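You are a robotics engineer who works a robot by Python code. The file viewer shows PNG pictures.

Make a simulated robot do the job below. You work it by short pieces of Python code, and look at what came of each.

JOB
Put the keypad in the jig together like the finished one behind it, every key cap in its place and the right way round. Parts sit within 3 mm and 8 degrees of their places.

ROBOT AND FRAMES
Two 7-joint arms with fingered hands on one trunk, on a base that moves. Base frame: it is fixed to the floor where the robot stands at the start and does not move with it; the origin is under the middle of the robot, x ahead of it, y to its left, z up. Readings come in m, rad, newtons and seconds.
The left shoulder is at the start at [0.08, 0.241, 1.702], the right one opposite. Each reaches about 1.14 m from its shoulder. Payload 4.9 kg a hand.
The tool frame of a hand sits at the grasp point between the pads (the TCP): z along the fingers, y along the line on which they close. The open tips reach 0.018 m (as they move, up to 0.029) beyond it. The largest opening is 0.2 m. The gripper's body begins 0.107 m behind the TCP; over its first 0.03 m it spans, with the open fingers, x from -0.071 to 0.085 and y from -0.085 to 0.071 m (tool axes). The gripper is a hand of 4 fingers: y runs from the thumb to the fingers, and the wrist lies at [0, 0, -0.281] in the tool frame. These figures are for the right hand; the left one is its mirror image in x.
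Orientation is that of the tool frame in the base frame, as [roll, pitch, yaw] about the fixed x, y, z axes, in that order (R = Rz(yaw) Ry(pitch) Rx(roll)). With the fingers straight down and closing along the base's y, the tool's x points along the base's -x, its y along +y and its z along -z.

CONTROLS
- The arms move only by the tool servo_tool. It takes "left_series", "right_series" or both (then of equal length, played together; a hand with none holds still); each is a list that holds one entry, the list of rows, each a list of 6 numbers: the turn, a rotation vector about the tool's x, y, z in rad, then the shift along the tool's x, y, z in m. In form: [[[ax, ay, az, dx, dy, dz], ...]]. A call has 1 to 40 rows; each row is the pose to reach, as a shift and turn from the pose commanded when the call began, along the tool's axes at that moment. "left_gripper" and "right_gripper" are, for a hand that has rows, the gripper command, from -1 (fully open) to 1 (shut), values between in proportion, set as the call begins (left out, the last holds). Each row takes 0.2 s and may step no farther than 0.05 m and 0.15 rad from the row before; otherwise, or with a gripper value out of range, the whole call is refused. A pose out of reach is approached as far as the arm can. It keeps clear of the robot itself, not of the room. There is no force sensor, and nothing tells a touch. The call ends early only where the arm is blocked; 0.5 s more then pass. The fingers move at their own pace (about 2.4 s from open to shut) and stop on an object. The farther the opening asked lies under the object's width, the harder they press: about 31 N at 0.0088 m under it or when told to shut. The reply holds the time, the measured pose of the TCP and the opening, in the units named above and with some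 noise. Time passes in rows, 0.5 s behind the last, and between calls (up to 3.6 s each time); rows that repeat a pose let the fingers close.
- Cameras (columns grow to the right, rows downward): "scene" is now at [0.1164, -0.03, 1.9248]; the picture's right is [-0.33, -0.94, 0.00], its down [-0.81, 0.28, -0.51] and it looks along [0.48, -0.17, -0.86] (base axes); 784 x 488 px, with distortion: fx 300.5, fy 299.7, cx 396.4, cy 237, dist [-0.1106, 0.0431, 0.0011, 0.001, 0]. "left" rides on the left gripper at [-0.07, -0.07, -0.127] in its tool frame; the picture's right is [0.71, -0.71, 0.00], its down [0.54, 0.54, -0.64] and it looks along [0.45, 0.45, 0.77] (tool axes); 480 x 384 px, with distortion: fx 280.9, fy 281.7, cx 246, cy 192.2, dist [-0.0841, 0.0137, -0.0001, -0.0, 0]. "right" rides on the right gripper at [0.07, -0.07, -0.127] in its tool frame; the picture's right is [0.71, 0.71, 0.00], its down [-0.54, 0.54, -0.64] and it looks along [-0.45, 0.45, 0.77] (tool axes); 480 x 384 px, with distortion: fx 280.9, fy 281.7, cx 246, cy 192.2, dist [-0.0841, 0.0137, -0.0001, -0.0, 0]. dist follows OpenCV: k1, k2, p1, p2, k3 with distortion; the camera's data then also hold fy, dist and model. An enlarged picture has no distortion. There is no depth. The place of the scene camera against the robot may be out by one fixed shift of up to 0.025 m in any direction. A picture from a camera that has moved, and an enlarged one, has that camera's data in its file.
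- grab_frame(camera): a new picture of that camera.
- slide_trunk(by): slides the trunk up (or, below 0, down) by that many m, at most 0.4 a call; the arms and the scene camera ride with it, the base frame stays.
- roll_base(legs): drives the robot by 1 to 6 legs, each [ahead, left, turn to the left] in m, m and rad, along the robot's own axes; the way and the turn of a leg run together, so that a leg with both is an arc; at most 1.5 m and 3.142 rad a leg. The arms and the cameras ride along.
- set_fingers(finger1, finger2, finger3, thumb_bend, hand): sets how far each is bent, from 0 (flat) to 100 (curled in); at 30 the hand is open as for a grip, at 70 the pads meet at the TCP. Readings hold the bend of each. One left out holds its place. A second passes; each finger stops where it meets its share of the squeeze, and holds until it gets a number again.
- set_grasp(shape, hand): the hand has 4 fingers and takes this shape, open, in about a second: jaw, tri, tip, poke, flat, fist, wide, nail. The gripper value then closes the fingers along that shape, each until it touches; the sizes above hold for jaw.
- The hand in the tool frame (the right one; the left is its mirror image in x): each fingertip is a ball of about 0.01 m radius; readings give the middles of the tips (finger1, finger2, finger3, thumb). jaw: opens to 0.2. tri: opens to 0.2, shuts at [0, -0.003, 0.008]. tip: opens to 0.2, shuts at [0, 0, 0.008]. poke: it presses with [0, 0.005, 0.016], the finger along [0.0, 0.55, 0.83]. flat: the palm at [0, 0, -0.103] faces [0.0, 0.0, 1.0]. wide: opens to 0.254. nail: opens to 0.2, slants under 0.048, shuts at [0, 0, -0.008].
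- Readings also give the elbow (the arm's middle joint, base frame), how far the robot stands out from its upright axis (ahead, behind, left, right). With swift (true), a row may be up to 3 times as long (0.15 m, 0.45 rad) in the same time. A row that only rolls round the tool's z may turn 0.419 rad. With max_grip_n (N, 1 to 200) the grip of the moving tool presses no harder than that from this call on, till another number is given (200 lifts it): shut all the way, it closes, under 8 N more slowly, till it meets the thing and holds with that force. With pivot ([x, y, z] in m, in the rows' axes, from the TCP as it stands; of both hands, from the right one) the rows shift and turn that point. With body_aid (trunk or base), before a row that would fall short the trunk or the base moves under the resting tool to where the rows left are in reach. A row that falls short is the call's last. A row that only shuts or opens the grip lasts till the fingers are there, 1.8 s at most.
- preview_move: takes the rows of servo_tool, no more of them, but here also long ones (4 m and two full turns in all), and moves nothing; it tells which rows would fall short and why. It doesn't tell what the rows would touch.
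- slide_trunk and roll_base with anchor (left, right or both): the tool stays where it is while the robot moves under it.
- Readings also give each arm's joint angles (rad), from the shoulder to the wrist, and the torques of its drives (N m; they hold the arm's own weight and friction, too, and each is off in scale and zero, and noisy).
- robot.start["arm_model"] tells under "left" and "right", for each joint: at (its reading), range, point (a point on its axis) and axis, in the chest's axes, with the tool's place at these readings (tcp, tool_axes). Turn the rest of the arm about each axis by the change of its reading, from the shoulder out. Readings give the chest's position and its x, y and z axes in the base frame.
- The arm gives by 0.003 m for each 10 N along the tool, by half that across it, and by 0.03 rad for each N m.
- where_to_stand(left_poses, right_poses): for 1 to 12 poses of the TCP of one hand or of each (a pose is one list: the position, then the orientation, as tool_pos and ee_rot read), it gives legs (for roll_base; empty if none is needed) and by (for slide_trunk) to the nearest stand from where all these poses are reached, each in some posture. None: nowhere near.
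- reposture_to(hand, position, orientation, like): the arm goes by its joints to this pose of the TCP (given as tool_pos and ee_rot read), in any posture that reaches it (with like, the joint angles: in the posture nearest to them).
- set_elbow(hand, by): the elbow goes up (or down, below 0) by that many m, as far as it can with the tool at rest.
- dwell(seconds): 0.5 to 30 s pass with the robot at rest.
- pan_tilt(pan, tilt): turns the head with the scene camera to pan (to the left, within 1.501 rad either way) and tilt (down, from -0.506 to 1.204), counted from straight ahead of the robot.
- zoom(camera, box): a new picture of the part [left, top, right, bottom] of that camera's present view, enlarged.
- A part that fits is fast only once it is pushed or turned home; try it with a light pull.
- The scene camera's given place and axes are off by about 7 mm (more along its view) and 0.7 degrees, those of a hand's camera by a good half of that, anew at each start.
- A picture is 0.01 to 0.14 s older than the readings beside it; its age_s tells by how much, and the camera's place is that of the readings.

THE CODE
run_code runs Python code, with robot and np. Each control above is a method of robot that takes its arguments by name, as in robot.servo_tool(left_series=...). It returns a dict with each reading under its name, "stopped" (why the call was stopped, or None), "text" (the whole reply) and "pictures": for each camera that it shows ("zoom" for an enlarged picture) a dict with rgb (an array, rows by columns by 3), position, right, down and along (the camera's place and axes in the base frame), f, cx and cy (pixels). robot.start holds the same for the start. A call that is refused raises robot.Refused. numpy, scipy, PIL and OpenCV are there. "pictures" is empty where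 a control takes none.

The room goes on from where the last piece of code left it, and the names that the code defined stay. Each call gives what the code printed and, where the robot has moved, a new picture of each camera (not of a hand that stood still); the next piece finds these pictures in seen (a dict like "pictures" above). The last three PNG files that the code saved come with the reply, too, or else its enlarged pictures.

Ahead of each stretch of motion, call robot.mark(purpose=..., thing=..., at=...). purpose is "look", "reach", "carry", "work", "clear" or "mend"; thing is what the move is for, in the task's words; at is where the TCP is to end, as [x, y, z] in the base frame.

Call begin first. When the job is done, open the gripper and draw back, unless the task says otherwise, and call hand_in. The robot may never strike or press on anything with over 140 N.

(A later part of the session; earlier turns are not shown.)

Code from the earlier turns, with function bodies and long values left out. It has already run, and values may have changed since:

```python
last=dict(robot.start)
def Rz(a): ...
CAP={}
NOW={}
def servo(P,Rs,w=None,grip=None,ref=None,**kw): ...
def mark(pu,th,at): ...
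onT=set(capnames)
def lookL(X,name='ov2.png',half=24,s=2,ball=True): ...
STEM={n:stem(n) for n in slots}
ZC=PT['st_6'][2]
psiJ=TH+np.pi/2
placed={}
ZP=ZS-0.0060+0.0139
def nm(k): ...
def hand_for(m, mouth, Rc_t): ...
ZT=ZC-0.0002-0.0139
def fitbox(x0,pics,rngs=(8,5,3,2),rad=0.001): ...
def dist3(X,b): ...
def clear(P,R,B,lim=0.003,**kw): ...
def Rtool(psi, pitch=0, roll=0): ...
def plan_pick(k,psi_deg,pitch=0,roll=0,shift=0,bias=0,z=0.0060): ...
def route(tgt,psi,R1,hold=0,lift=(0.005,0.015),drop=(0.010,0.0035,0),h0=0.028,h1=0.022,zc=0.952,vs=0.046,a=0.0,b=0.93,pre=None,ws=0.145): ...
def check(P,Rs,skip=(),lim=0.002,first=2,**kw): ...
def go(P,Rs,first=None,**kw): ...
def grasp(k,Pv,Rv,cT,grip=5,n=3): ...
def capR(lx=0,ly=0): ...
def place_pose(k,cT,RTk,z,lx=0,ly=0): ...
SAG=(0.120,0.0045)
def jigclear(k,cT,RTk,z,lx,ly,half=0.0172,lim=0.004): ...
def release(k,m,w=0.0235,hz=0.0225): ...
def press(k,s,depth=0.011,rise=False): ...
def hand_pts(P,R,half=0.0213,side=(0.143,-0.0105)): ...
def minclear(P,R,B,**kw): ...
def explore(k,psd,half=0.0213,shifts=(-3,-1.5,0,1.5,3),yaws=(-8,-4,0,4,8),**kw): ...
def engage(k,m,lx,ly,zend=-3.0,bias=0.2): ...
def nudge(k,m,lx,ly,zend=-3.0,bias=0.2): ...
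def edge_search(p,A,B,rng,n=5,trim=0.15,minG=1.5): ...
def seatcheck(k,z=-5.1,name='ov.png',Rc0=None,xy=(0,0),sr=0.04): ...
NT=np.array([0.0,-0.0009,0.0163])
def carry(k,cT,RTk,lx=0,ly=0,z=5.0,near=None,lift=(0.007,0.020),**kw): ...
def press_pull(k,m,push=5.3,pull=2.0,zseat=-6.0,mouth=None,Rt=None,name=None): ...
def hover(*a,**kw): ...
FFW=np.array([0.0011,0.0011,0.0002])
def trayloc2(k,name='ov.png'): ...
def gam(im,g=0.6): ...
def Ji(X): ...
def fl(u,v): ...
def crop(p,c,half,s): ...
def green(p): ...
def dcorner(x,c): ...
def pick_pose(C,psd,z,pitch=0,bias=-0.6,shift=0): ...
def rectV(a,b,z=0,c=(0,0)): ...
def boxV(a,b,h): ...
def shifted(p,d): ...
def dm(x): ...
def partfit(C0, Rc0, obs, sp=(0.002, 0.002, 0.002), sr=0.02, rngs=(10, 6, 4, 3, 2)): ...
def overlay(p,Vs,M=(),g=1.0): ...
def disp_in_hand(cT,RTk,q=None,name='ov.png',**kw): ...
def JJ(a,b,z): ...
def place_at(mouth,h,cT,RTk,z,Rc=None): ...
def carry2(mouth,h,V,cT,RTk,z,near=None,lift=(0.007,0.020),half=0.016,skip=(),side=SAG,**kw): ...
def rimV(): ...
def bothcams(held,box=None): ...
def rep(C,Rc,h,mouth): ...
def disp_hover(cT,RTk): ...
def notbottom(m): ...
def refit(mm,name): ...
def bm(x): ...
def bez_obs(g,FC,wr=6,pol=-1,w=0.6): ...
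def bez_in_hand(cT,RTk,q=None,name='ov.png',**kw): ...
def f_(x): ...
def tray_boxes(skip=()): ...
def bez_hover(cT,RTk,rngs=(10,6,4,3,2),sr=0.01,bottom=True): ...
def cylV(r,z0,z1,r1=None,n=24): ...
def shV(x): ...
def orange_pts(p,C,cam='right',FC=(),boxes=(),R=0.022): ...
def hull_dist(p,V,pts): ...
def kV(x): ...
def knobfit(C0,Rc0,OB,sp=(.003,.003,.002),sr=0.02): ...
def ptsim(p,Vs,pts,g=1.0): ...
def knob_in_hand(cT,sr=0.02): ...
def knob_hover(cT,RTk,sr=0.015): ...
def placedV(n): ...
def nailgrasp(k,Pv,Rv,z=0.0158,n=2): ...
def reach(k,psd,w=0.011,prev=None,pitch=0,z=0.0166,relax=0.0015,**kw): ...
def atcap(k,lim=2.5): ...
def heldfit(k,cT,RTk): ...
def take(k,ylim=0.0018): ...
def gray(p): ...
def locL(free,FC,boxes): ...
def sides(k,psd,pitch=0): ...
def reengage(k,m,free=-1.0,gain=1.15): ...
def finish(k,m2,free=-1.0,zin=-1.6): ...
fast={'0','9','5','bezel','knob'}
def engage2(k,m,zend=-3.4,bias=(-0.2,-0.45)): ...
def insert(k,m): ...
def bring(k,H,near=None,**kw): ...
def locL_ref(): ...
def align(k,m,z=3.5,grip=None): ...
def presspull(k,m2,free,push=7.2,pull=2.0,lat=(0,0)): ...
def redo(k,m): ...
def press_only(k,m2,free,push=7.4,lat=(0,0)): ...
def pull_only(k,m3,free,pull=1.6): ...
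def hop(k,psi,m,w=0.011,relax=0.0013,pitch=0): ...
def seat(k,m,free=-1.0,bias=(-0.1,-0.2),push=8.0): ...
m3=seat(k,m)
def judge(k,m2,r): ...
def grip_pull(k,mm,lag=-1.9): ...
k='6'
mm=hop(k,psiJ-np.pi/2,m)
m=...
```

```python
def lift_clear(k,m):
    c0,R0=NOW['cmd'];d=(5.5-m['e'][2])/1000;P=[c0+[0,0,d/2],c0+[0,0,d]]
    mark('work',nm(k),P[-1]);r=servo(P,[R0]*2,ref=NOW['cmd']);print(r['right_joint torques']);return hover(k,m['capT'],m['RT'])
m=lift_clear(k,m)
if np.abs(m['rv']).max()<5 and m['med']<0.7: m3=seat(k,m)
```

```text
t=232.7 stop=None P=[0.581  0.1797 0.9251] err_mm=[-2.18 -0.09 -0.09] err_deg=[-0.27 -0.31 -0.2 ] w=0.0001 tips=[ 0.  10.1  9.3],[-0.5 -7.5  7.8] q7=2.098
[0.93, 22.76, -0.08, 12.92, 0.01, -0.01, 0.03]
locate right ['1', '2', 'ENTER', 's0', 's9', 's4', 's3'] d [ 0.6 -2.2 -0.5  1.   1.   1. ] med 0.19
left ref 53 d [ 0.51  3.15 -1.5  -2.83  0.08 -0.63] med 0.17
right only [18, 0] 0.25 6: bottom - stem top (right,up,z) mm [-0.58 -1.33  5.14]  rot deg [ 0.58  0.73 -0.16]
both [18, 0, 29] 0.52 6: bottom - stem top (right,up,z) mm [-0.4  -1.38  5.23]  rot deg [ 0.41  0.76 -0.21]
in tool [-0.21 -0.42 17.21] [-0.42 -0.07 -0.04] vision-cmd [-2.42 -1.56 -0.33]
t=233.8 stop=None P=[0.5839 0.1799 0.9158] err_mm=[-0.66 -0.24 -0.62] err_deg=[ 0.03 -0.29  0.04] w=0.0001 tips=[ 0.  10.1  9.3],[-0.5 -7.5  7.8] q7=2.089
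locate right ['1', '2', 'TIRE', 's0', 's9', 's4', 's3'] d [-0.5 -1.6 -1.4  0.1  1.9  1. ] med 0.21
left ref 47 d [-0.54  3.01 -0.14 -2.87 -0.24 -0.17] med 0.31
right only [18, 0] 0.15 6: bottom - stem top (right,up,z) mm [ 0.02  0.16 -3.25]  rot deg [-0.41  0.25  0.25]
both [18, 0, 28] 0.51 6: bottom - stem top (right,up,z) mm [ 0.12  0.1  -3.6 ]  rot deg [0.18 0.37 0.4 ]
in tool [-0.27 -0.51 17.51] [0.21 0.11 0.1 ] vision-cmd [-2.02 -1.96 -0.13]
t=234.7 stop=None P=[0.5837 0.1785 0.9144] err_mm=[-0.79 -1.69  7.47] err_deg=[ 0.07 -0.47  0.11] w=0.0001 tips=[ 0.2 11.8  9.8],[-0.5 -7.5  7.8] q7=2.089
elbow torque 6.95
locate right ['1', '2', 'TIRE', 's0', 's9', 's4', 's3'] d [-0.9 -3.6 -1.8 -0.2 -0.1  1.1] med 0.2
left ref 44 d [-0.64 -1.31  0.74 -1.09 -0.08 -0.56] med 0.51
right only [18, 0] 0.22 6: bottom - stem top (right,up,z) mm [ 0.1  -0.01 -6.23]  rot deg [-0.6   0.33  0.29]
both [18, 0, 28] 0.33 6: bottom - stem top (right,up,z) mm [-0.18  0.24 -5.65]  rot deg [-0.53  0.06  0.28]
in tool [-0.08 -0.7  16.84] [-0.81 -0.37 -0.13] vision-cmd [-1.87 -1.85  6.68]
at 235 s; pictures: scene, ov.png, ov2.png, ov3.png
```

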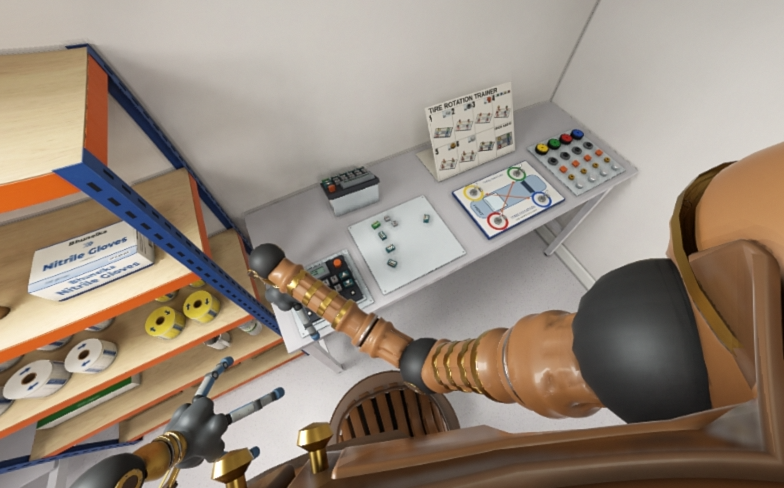

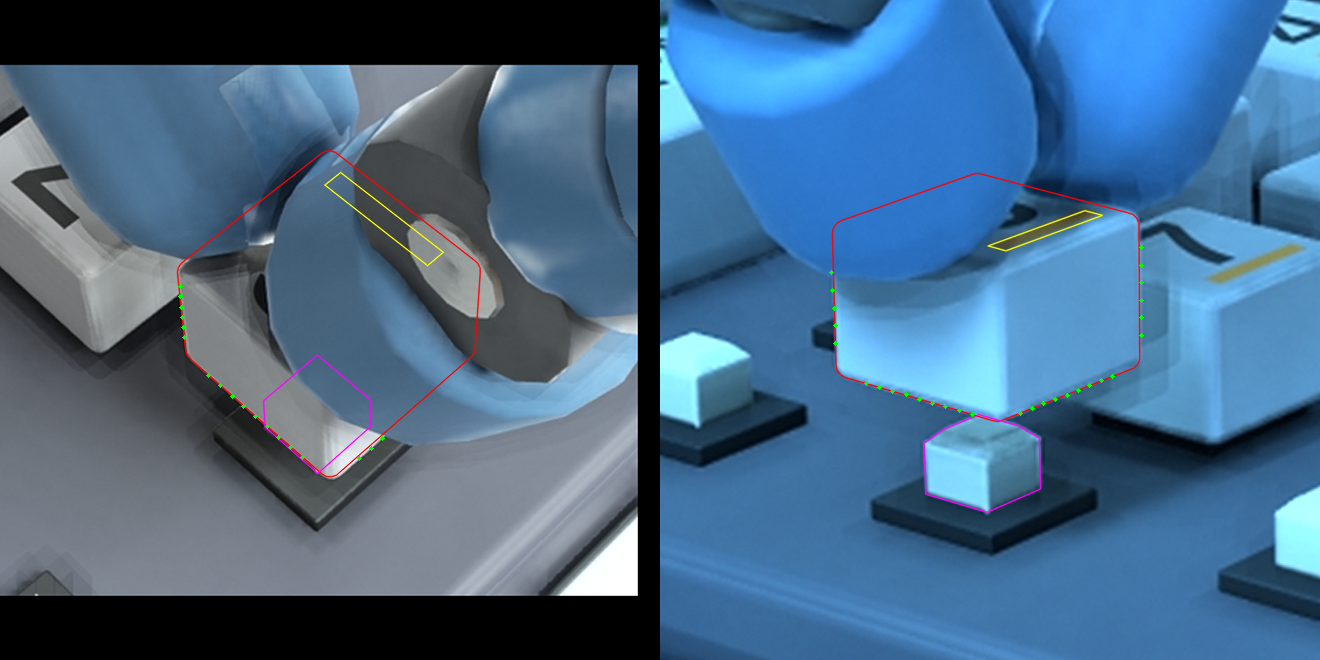

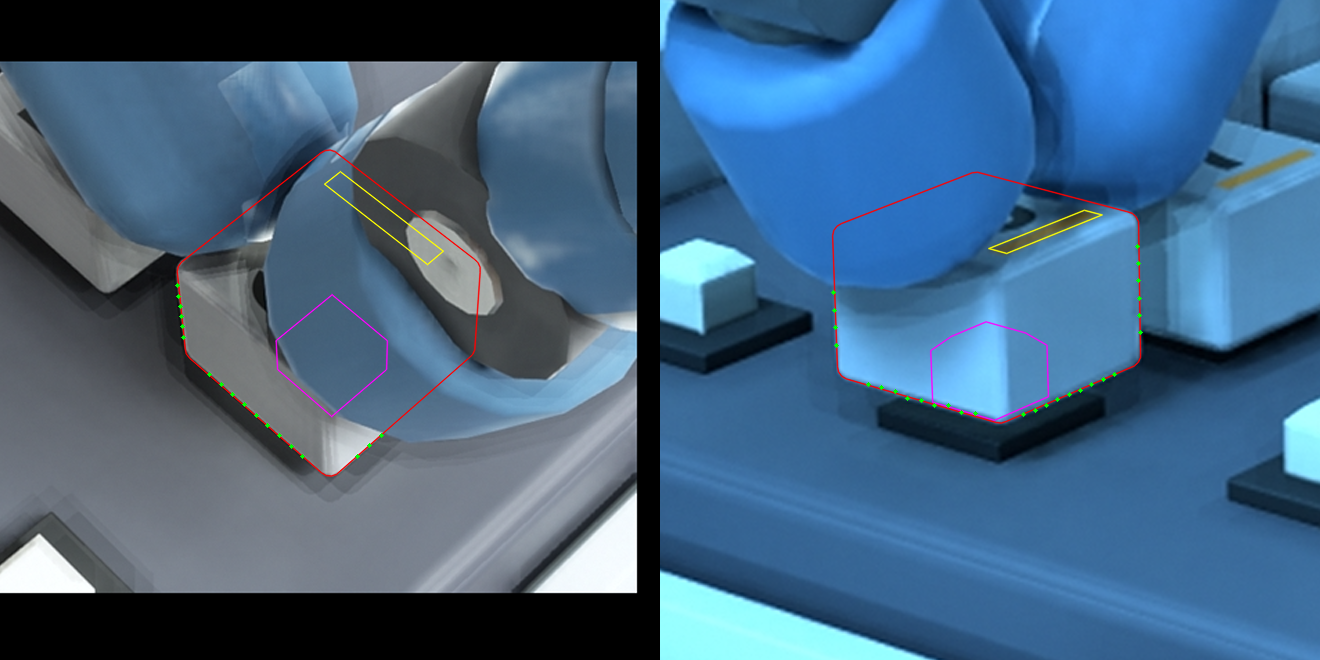

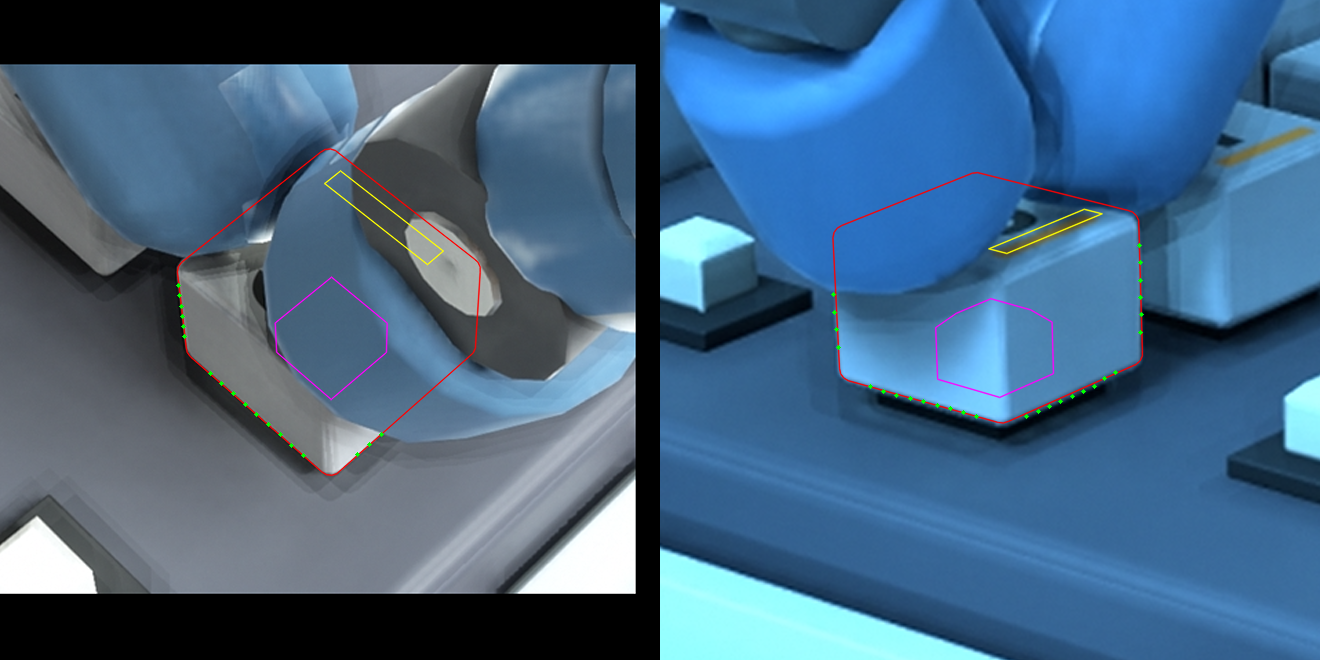

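```python
print(k, list(placed), list(onT))
m=pull_only(k,m3,-0.5,pull=1.2)
```

```text
6 ['DN', '7', '0', '9', 'disp', 'bezel', 'knob', 'UP', '5', '4', '3', '8'] ['DEL', '1', 'SERV', 'OIL', 'ENTER', 'TIRE', '2']
t=235.5 stop=None P=[0.5834 0.1794 0.913 ] err_mm=[-1.07 -0.74 -2.3 ] err_deg=[-0.02 -0.18  0.08] w=0.0001 tips=[0.3 9.6 8.9],[-0.5 -7.5  7.8] q7=2.089
locate right ['1', '2', 'TIRE', 's0', 's9', 's4', 's3'] d [-0.4 -1.3 -0.6  0.3  1.4  0.4] med 0.21
left ref 46 d [ 0.51  3.39 -1.3  -2.95  0.09 -0.41] med 0.15
right only [18, 0] 0.06 6: bottom - stem top (right,up,z) mm [-0.14  0.23 -5.61]  rot deg [-0.79 -0.1   0.17]
both [18, 0, 27] 0.54 6: bottom - stem top (right,up,z) mm [ 0.11  0.17 -5.92]  rot deg [0.55 0.86 0.1 ]
in tool [-0.39 -0.31 17.15] [ 1.26  0.92 -0.18] vision-cmd [-1.84 -1.91 -1.67]
elbow torque 15.26 lag -1.67
6 HOME, holds
at 236 s; pictures: scene, ov3.png
```

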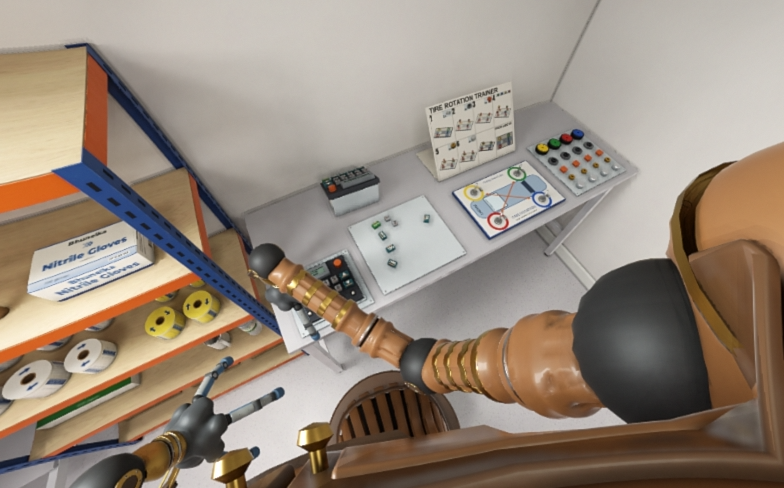

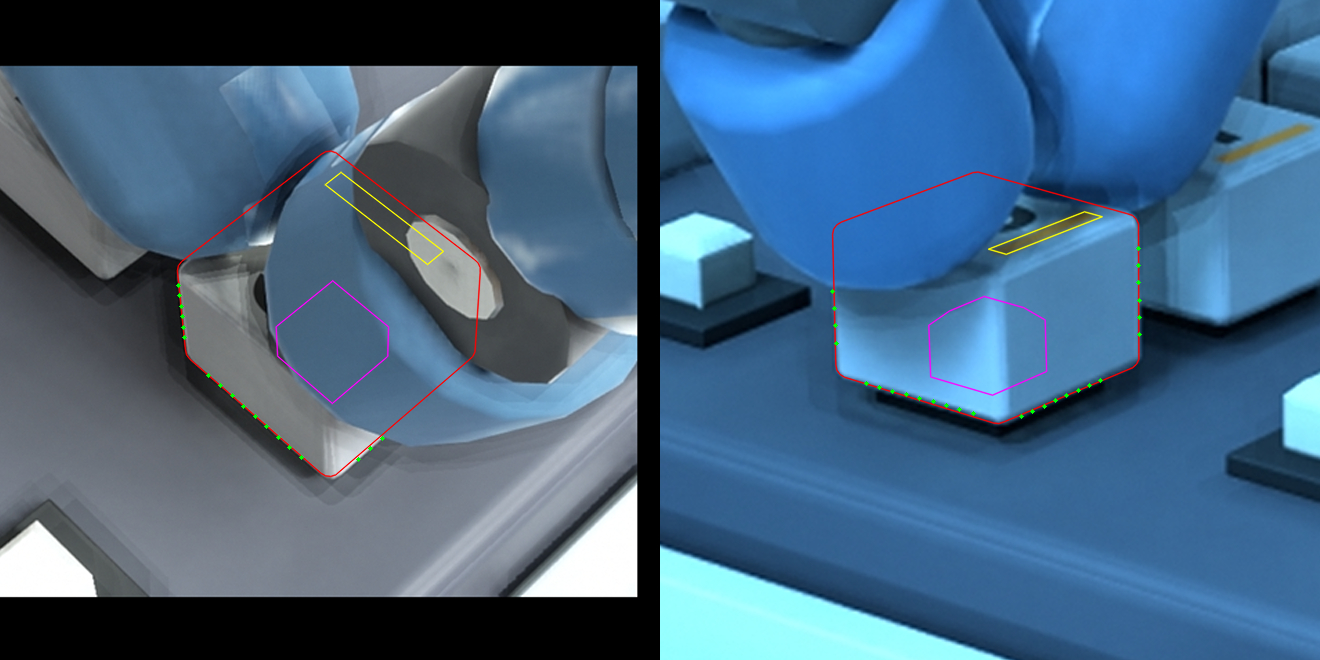

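```python
import inspect
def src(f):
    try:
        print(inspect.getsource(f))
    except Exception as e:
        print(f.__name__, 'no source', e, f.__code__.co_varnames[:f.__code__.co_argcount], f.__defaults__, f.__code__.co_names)
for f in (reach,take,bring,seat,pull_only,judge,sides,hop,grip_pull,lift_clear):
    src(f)
print(list(placed), fast, list(onT))
```

```text
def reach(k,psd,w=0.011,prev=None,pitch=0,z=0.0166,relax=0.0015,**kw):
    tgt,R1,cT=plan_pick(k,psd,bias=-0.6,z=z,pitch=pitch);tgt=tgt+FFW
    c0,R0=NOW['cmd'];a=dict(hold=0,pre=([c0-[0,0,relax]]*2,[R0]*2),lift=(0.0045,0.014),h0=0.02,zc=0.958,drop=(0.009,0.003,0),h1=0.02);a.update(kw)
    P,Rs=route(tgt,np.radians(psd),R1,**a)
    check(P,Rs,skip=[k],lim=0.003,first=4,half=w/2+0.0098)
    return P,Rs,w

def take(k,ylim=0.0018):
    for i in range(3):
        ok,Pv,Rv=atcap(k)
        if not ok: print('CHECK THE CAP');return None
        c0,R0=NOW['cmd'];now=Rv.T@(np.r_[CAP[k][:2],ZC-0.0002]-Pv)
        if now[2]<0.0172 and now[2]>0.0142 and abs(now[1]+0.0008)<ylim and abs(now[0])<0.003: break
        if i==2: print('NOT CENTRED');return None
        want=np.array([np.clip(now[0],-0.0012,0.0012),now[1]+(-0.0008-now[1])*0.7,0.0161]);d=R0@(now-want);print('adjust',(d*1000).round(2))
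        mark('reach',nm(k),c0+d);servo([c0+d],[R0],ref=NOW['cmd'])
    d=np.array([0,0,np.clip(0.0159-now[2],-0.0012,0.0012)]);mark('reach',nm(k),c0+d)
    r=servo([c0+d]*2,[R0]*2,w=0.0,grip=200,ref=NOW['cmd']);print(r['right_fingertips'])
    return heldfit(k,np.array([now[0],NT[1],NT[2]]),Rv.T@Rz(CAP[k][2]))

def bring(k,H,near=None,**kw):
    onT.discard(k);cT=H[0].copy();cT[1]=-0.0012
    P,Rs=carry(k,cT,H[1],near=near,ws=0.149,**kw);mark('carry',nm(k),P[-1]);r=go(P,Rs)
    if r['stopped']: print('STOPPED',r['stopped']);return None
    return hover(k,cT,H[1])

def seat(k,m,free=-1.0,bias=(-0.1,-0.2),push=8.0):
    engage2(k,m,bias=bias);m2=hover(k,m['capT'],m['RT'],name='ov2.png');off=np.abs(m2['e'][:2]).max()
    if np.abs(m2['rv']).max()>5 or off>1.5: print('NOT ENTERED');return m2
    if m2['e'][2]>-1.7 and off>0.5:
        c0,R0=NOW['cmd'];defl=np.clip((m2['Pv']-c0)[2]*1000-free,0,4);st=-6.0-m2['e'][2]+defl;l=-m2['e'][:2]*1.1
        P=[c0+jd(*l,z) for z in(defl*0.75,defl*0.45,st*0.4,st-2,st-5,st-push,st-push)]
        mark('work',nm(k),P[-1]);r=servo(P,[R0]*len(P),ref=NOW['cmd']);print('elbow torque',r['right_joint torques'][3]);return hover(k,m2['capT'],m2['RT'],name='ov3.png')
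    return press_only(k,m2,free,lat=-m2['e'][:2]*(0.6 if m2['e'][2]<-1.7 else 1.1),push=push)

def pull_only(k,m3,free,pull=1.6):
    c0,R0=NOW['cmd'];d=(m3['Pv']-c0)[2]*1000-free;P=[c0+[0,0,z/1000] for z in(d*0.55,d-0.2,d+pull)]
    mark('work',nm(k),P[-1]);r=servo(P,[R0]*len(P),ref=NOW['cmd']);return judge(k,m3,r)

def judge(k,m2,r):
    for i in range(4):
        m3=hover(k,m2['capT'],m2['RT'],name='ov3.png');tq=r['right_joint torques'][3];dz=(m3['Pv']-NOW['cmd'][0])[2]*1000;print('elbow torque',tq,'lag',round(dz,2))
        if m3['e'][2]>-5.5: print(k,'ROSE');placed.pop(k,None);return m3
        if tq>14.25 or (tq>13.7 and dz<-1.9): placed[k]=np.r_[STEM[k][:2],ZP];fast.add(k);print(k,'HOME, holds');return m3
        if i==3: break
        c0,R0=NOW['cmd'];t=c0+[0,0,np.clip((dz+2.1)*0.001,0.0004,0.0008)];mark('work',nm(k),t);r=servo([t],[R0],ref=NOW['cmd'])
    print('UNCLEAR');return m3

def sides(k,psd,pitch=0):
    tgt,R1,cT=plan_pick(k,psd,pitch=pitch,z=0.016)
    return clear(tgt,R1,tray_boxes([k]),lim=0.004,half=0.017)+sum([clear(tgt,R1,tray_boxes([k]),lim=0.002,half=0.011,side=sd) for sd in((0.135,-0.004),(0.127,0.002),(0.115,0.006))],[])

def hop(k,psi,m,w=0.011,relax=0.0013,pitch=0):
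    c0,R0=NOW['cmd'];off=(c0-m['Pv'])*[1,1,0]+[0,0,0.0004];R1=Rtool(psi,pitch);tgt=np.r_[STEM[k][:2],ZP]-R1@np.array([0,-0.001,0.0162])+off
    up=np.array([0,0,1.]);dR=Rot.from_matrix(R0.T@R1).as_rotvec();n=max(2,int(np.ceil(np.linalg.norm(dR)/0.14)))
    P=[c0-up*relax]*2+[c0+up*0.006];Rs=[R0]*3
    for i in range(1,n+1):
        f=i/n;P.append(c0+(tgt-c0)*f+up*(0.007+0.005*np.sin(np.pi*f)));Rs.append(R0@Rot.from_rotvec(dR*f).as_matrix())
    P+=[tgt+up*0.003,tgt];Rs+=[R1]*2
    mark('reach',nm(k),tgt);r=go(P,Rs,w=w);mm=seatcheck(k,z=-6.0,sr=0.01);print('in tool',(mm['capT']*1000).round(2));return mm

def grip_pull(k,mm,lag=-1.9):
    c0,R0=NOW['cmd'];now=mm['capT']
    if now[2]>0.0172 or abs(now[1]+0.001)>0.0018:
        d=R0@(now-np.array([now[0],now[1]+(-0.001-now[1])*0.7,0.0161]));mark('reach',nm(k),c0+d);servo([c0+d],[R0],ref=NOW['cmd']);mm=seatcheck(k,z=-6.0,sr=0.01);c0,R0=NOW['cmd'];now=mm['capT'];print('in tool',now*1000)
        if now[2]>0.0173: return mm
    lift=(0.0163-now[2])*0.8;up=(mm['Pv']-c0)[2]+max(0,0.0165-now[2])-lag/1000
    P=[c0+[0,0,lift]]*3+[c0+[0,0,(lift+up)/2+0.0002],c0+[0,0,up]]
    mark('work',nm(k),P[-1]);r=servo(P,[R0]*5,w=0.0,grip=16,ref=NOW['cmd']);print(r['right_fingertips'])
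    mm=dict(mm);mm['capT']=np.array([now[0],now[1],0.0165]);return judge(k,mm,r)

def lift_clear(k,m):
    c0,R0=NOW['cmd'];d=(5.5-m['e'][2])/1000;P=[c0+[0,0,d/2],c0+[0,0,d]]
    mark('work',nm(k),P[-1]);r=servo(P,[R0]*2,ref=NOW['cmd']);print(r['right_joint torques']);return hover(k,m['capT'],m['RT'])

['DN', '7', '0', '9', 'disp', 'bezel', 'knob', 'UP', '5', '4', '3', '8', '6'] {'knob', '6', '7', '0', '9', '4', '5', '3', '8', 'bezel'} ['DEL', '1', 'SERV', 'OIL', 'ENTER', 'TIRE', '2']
at 236 s; pictures: none, as the robot has not moved
```

```python
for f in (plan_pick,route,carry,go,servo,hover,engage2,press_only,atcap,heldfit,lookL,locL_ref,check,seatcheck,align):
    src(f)
print(sides('2',10))
```

```text
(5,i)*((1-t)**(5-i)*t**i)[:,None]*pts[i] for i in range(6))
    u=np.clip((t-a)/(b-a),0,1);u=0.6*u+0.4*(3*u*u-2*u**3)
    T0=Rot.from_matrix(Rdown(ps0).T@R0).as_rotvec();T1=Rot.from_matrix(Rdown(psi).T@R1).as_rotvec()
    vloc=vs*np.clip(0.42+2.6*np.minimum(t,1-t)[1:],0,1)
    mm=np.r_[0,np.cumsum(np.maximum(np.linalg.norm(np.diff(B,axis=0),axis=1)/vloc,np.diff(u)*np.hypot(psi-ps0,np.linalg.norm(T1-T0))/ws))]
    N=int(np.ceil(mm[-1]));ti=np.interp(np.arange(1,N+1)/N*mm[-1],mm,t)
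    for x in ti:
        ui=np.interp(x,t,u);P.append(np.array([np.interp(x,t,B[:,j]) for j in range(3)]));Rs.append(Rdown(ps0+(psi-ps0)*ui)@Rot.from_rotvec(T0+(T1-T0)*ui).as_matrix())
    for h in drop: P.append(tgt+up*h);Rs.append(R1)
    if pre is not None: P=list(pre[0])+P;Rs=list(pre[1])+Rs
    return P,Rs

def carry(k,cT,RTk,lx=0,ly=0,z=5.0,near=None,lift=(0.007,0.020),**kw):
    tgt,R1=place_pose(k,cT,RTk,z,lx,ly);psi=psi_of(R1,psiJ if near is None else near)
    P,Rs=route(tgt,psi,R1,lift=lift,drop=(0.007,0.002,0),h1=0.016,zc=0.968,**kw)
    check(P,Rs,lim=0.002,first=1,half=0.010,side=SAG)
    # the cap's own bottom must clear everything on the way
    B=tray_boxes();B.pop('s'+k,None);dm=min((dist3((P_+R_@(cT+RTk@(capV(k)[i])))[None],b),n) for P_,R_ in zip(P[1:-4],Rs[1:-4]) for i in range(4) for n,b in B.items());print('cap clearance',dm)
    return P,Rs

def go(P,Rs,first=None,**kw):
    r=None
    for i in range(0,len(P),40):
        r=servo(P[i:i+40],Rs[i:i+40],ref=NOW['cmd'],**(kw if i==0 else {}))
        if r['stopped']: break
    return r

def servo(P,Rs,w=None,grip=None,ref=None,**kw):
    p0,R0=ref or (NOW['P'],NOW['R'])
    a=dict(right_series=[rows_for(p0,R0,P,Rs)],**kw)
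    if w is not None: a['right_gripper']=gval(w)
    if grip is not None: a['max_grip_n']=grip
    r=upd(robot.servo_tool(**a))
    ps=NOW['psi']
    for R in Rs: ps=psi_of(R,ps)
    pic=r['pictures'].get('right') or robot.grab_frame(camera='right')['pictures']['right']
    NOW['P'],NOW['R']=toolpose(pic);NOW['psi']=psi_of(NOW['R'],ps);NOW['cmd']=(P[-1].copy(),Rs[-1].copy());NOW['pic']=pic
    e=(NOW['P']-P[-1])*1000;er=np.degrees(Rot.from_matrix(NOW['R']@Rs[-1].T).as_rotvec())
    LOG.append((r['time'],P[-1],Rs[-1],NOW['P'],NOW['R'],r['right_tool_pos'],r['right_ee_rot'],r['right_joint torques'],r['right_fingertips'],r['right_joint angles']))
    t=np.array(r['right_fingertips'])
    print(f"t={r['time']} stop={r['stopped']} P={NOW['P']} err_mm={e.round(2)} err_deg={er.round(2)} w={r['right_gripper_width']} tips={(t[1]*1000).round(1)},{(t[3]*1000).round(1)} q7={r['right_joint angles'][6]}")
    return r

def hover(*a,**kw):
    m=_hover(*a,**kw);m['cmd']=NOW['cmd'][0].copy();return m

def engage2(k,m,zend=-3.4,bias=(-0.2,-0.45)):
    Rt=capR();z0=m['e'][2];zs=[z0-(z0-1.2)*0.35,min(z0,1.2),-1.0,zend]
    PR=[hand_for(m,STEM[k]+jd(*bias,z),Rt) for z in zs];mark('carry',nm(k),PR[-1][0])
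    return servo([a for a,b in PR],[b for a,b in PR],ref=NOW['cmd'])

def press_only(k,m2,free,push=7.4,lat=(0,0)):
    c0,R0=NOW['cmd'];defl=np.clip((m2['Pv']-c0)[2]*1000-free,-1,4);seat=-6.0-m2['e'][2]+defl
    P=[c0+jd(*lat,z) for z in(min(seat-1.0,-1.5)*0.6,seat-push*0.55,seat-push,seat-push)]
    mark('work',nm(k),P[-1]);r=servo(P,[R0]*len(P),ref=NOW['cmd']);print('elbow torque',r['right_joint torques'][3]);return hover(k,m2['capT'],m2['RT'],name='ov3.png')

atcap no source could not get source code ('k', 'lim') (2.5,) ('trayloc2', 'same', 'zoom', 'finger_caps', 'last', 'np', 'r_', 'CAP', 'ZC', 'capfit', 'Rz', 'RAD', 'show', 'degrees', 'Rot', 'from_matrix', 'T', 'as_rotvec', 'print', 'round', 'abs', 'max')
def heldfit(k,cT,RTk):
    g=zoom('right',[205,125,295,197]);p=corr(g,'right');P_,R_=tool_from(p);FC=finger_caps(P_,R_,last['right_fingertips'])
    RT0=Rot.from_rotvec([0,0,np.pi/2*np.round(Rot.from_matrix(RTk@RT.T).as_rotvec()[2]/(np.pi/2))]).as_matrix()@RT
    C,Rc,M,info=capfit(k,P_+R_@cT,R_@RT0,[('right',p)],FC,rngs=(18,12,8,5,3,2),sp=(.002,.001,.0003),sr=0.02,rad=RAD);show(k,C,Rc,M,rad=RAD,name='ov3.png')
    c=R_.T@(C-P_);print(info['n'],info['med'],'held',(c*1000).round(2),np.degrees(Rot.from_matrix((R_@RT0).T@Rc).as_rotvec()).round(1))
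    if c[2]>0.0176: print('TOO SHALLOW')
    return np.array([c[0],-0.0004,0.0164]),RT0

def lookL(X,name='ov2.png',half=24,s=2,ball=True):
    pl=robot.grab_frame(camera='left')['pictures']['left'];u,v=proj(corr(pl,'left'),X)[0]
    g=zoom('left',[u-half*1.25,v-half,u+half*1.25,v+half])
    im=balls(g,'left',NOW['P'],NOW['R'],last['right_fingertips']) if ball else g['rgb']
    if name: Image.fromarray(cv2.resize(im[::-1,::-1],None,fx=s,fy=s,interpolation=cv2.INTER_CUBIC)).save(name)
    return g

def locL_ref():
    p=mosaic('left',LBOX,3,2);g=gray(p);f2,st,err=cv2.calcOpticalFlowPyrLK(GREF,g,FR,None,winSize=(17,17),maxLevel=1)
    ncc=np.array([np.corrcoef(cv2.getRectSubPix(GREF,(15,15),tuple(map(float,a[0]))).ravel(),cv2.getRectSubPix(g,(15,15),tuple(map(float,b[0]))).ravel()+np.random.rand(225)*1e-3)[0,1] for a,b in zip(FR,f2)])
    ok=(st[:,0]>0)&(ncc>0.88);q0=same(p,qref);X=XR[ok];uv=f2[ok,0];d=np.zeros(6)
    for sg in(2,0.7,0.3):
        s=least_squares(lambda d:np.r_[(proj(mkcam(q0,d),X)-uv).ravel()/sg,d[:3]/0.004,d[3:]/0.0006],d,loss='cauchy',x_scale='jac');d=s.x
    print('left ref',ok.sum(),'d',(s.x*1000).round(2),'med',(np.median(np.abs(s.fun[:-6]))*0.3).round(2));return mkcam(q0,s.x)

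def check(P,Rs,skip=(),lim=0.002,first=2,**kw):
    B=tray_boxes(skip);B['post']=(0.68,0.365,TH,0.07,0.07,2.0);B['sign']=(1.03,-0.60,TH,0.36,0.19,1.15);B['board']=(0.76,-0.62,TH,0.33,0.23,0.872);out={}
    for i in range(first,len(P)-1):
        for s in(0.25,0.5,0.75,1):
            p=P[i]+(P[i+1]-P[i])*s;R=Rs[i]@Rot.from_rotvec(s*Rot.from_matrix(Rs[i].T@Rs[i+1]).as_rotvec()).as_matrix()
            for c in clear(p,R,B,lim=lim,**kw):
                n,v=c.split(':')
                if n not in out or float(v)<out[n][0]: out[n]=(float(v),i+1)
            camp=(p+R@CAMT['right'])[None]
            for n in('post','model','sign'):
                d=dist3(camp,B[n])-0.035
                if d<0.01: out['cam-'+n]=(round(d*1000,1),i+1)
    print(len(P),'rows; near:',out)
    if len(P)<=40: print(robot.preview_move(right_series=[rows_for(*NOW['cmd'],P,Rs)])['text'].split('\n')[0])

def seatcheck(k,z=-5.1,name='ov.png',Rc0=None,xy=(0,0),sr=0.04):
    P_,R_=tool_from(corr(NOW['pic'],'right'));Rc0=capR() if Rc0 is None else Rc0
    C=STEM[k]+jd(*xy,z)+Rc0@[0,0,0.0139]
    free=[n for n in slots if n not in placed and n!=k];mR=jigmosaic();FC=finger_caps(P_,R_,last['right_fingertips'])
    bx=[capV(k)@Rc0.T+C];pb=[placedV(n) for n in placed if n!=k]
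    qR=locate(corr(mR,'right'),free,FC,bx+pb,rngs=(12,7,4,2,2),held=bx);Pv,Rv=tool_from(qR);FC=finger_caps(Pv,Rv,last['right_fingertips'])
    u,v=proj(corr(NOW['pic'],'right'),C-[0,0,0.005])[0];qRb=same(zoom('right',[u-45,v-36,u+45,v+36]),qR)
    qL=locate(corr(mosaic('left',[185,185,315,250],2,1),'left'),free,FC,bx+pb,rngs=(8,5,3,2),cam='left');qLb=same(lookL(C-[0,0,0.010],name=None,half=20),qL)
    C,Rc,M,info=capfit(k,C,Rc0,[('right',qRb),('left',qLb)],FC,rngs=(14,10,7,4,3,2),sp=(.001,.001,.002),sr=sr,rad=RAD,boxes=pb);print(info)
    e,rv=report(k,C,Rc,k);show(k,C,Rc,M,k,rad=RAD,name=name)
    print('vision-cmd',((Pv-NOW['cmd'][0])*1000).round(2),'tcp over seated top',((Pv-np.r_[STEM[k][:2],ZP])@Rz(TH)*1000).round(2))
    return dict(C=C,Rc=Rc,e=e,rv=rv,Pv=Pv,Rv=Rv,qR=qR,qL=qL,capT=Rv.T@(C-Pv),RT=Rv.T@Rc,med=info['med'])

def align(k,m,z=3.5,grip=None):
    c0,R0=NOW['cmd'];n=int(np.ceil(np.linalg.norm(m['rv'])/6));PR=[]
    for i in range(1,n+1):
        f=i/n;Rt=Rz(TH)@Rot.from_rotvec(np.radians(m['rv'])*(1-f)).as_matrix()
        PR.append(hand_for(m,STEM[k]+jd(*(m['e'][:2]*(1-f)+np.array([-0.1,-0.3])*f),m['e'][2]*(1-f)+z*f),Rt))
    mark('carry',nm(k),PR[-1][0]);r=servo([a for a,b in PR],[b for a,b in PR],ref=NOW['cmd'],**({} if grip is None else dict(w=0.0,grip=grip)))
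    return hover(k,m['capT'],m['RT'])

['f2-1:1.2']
at 236 s; pictures: none, as the robot has not moved
```

```python
def take(k,ylim=0.0018,grip=16):
    for i in range(3):
        ok,Pv,Rv=atcap(k)
        if not ok: print('CHECK THE CAP');return None
        c0,R0=NOW['cmd'];now=Rv.T@(np.r_[CAP[k][:2],ZC-0.0002]-Pv)
        if now[2]<0.0172 and now[2]>0.0142 and abs(now[1]+0.0008)<ylim and abs(now[0])<0.003: break
        if i==2: print('NOT CENTRED');return None
        want=np.array([np.clip(now[0],-0.0012,0.0012),now[1]+(-0.0008-now[1])*0.7,0.0161]);d=R0@(now-want);print('adjust',(d*1000).round(2))
        mark('reach',nm(k),c0+d);servo([c0+d],[R0],ref=NOW['cmd'])
    d=np.array([0,0,np.clip(0.0159-now[2],-0.0012,0.0012)]);mark('reach',nm(k),c0+d)
    r=servo([c0+d]*2,[R0]*2,w=0.0,grip=grip,ref=NOW['cmd']);print(r['right_fingertips'])
    return heldfit(k,np.array([now[0],NT[1],NT[2]]),Rv.T@Rz(CAP[k][2]))
k='2';psd=10
P,Rs,w=reach(k,psd)
```

```text
19 rows; near: {'f2-1': (0.6, 18)}
every row is in reach
at 236 s; pictures: scene
```

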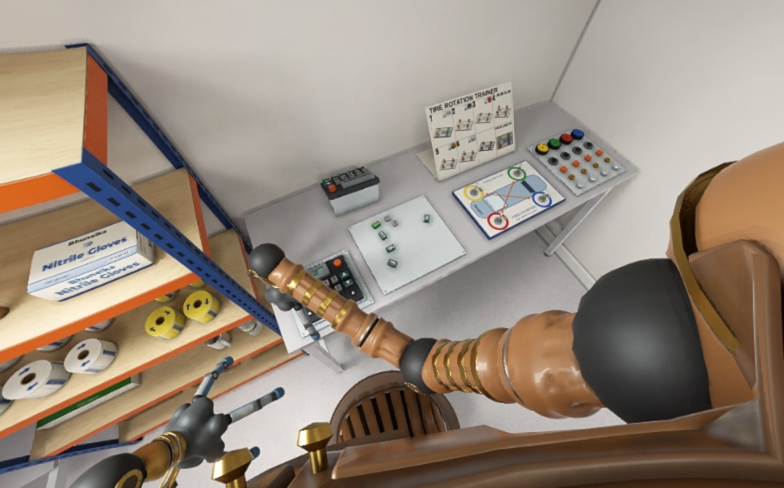

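```python
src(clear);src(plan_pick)
print(CAP['1'],CAP['2'],FFW,ZC,ZT)
print(sides('1',8),sides('1',-172),sides('2',10),sides('2',-170))
```

```text
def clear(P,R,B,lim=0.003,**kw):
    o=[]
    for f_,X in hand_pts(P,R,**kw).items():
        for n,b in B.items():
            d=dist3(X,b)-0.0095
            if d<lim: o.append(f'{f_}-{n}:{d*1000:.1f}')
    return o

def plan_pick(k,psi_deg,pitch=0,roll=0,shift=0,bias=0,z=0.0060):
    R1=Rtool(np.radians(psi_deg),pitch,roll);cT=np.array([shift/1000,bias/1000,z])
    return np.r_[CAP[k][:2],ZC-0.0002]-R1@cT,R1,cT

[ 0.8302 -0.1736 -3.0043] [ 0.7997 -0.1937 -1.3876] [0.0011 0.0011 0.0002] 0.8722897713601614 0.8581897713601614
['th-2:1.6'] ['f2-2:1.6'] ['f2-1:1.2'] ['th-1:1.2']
at 236 s; pictures: none, as the robot has not moved
```

```python
sh=-0.001*Rs[-1][:,0]
n=len(P);P=[p+sh*np.clip((i-5)/(n-10),0,1) for i,p in enumerate(P)]
mark('reach',nm(k),P[-1]);r=go(P,Rs,w=w);H=take(k)
```

```text
t=239.7 stop=None P=[ 0.8022 -0.194   0.8876] err_mm=[ 0.68 -0.56 -0.76] err_deg=[-0.03 -0.21  0.07] w=0.0119 tips=[ 0.2 16.5  7.4],[  0.4 -15.7   7.8] q7=-0.255
seen ['SERV', 'ENTER', '1'] off [] rms 0.39 vision-cmd [ 0.35 -0.84 -0.57]
[30, 0] 0.16 cap vs map [0.13 0.1  0.  ] [ 0.   0.  -0.3] in tool [ 1.09 -1.98 15.72]
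t=240.8 stop=None P=[ 0.8026 -0.1938  0.8882] err_mm=[ 1.08 -0.34 -0.36] err_deg=[-0.07 -0.24  0.02] w=0.0016 tips=[0.5 9.6 8. ],[ 0.1 -8.8  8.1] q7=-0.255
[[0.1406, 0.0, -0.0084], [0.0005, 0.0096, 0.008], [-0.1393, 0.0001, -0.0078], [0.0001, -0.0088, 0.0081]]
[18, 0] 0.08 held [ 1.48 -0.72 16.27] [-0.1 -0.5  0.2]
at 241 s; pictures: scene, right, ov2.png, ov.png, ov3.png
```

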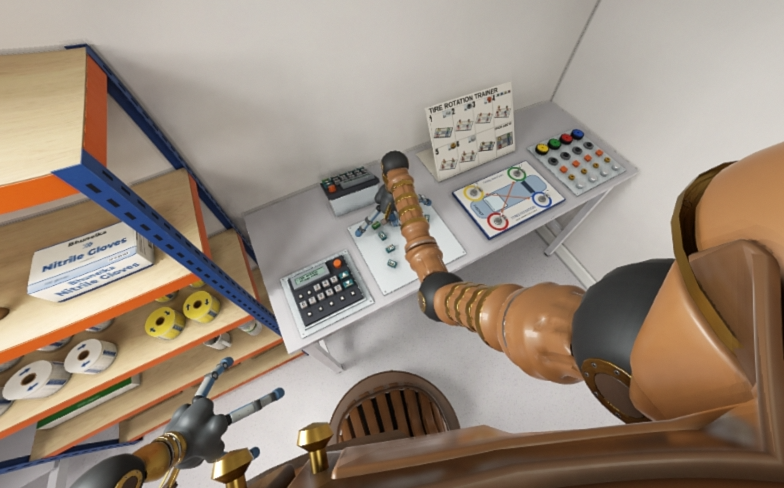

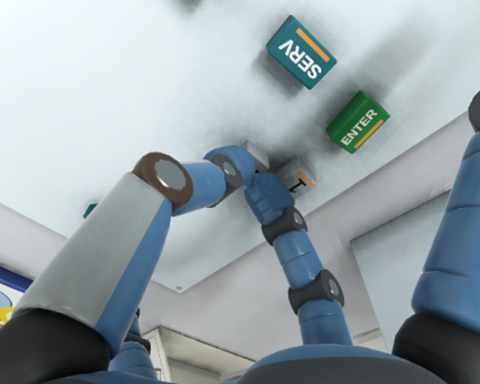

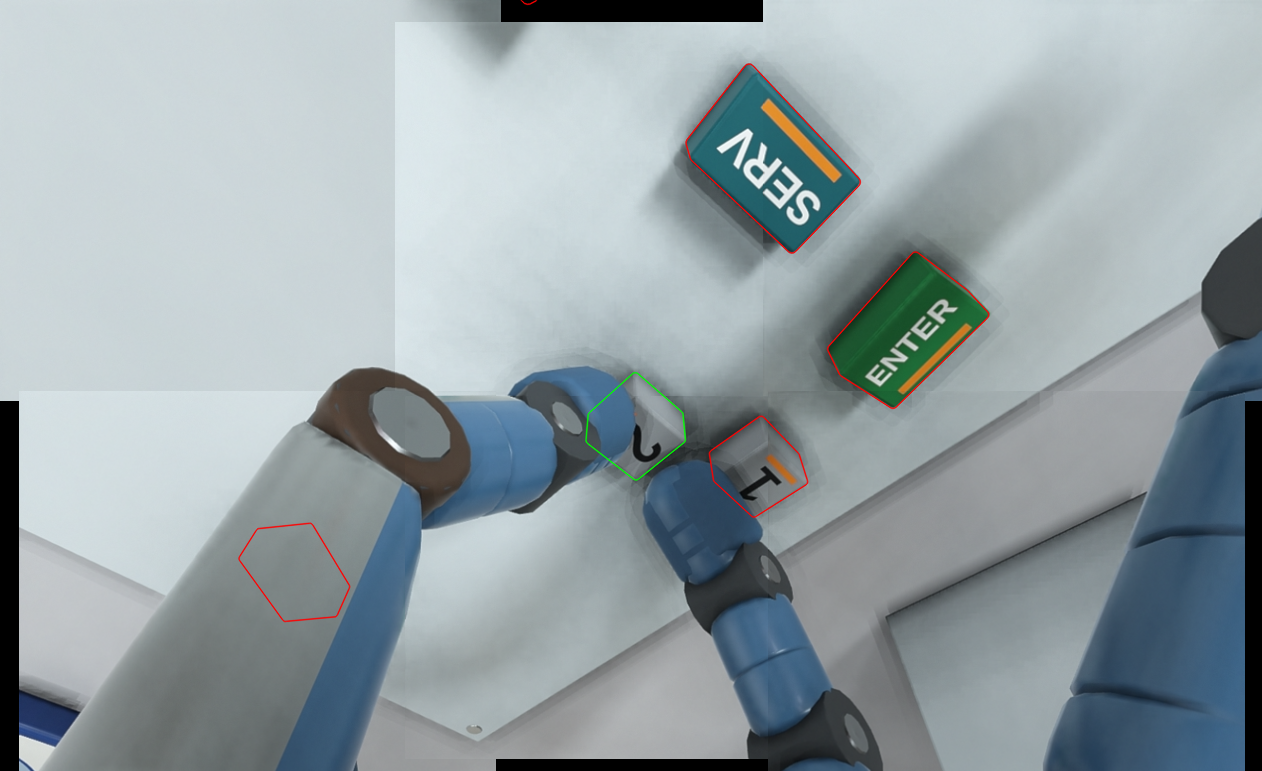

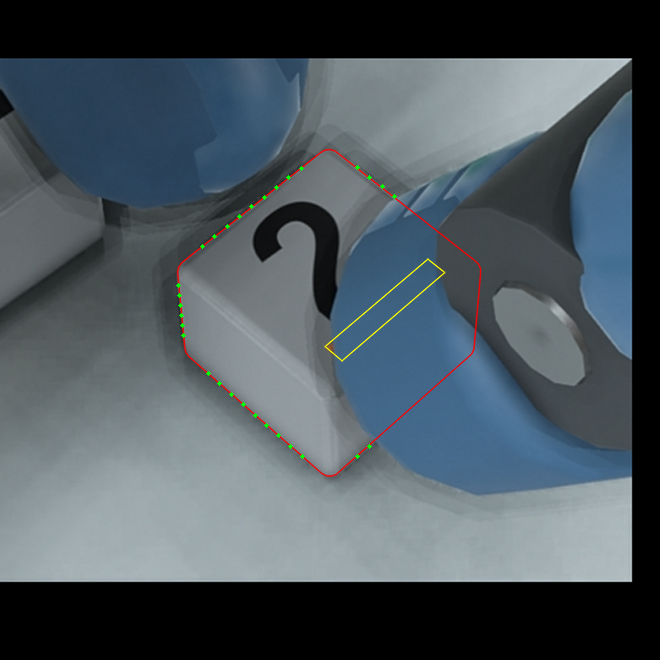

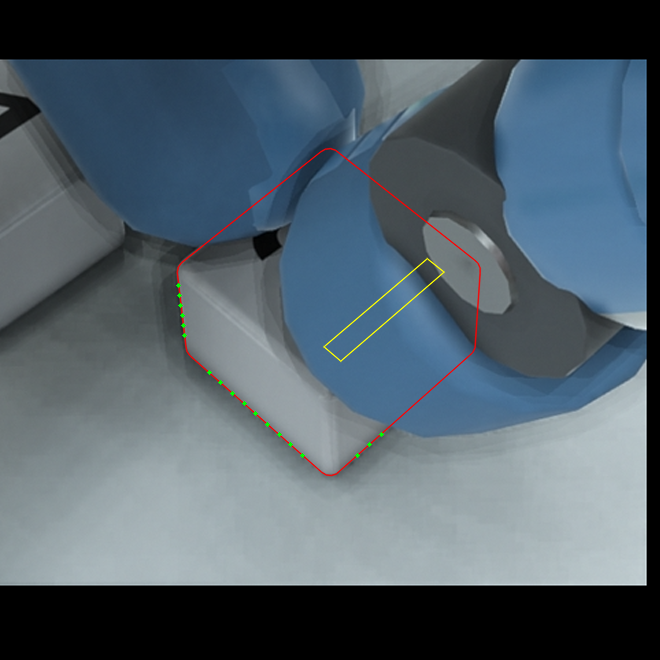

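```python
m=bring(k,H,hold=1)
```

```text
16 rows; near: {}
every row is in reach
cap clearance (np.float64(0.01376114413459363), '1')
t=244.2 stop=None P=[0.6216 0.1539 0.9233] err_mm=[-0.36 -0.24 -0.38] err_deg=[ 0.03 -0.18  0.21] w=0.001 tips=[0.5 9.6 8. ],[ 0.6 -7.5  8. ] q7=0.473
locate right ['1', 'OIL', 'TIRE', 'SERV', 'DEL', 'ENTER', 's7', 's8', 's6'] d [ 1.2  1.2  0.1 -1.4  1.5 -0.8] med 0.2
left ref 73 d [ 0.16  3.26 -1.14 -3.16  0.23 -0.33] med 0.12
right only [18, 0] 0.09 2: bottom - stem top (right,up,z) mm [ 1.37 -0.56  5.98]  rot deg [-0.16 -0.78  0.69]
both [18, 0, 27] 0.26 2: bottom - stem top (right,up,z) mm [ 1.4  -0.55  5.8 ]  rot deg [-1.43 -0.39  0.57]
in tool [ 1.54 -0.57 16.55] [-1.61 -0.48  0.32] vision-cmd [-0.62 -1.51  1.04]
at 244 s; pictures: scene, right, ov.png
```

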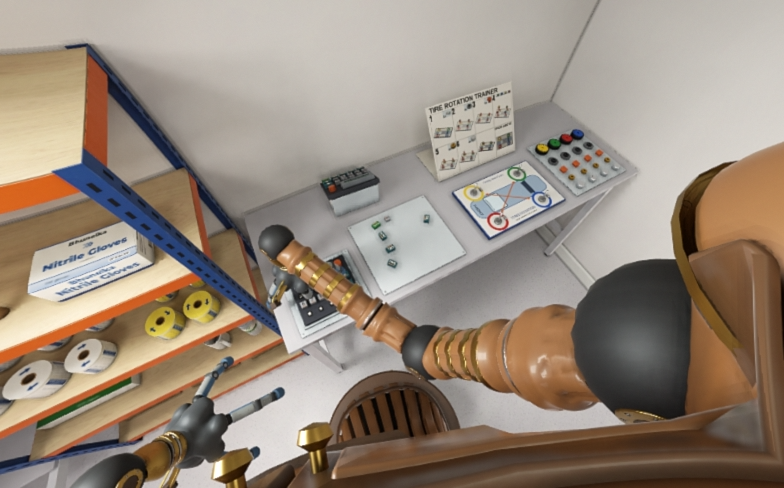

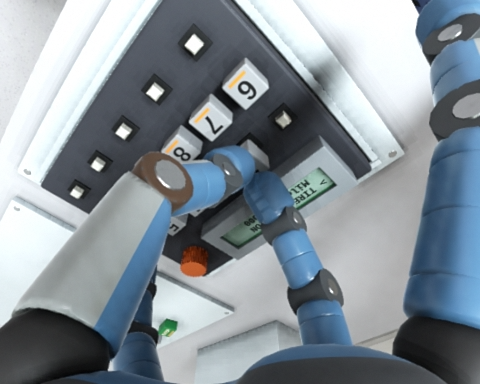

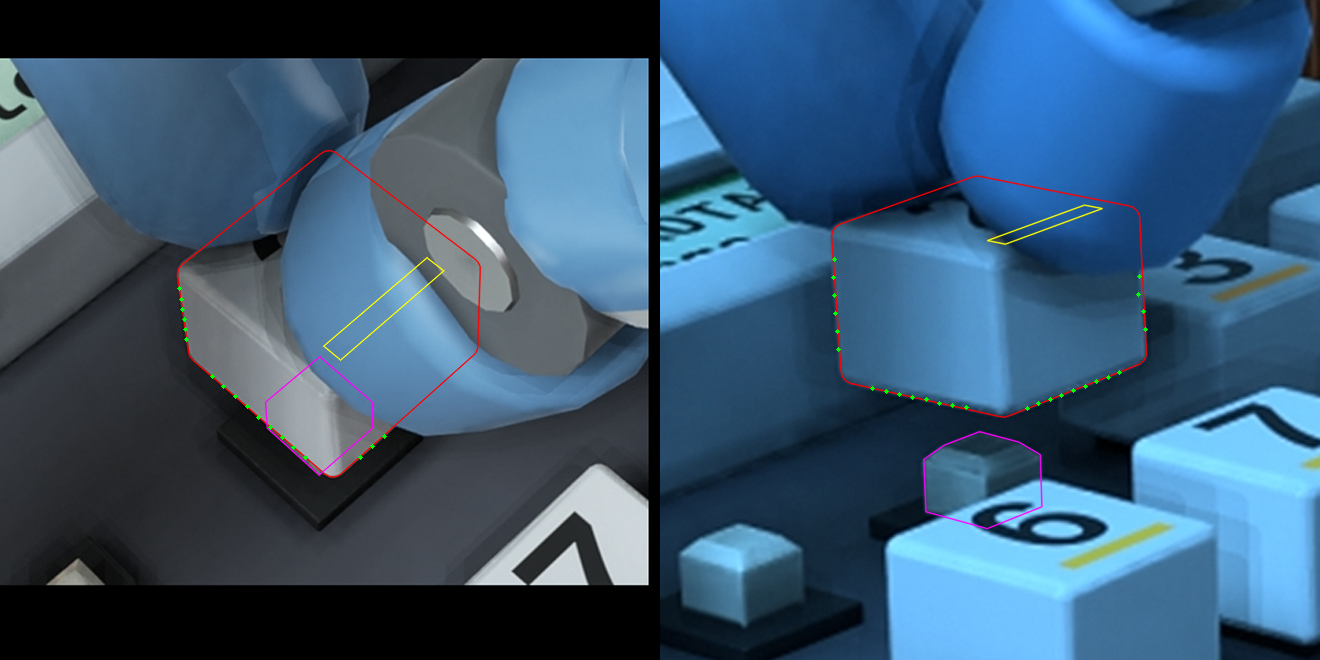

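```python
print(last['right_fingertips'], np.linalg.norm(STEM['2']-STEM['UP']), SAG)
m3=seat(k,m,free=-0.5);print(last['right_fingertips'])
```

```text
[[0.1158, 0.0006, 0.0057], [0.0005, 0.0096, 0.008], [-0.114, 0.0, 0.0061], [0.0006, -0.0075, 0.008]] 0.12344880270383887 (0.12, 0.0045)
t=245.4 stop=None P=[0.622  0.1546 0.916 ] err_mm=[ 0.7  -0.74  1.57] err_deg=[-0.23 -0.16 -0.15] w=0.001 tips=[ 0.4 10.7  8.4],[-0.4 -8.   6.5] q7=0.496
locate right ['1', 'OIL', 'TIRE', 'SERV', 'DEL', 'ENTER', 's7', 's8', 's6'] d [ 5.8  2.1  1.8 -1.4 -0.2  0.2] med 0.17
left ref 71 d [ 0.65  3.11 -1.49 -3.    0.12 -0.45] med 0.1
right only [18, 0] 0.07 2: bottom - stem top (right,up,z) mm [-0.12 -0.11 -3.85]  rot deg [-0.24 -1.32 -0.4 ]
both [18, 0, 14] 0.17 2: bottom - stem top (right,up,z) mm [-0.14 -0.12 -3.75]  rot deg [-0.25 -1.52 -0.47]
in tool [ 1.6  -0.61 16.41] [-0.06 -1.53 -0.09] vision-cmd [-0.46 -1.14  0.65]
t=246.3 stop=None P=[0.6211 0.1546 0.9133] err_mm=[-0.28 -0.68  7.97] err_deg=[ 0.04 -0.34 -0.15] w=0.0011 tips=[ 0.4 10.7  8.4],[-0.4 -8.   6.5] q7=0.497
elbow torque 6.35
locate right ['1', 'OIL', 'TIRE', 'SERV', 'DEL', 'ENTER', 's7', 's6'] d [ 2.8  0.5  1.5 -0.7  0.2  0.7] med 0.16
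left ref 60 d [ 0.15  3.63 -0.6  -3.95  0.25 -1.09] med 0.13
right only [18, 0] 0.04 2: bottom - stem top (right,up,z) mm [ 0.18  0.15 -6.19]  rot deg [ 0.14 -1.4  -0.6 ]
both [18, 0, 10] 0.06 2: bottom - stem top (right,up,z) mm [ 0.01 -0.04 -5.78]  rot deg [ 0.19 -1.29 -0.67]
in tool [ 1.65 -0.82 15.99] [ 0.15  0.17 -0.16] vision-cmd [-0.4  -1.31  7.3 ]
[[0.1158, 0.0006, 0.0057], [0.0004, 0.0107, 0.0084], [-0.114, 0.0, 0.0061], [-0.0004, -0.008, 0.0065]]
at 246 s; pictures: scene, right, ov2.png, ov3.png
```

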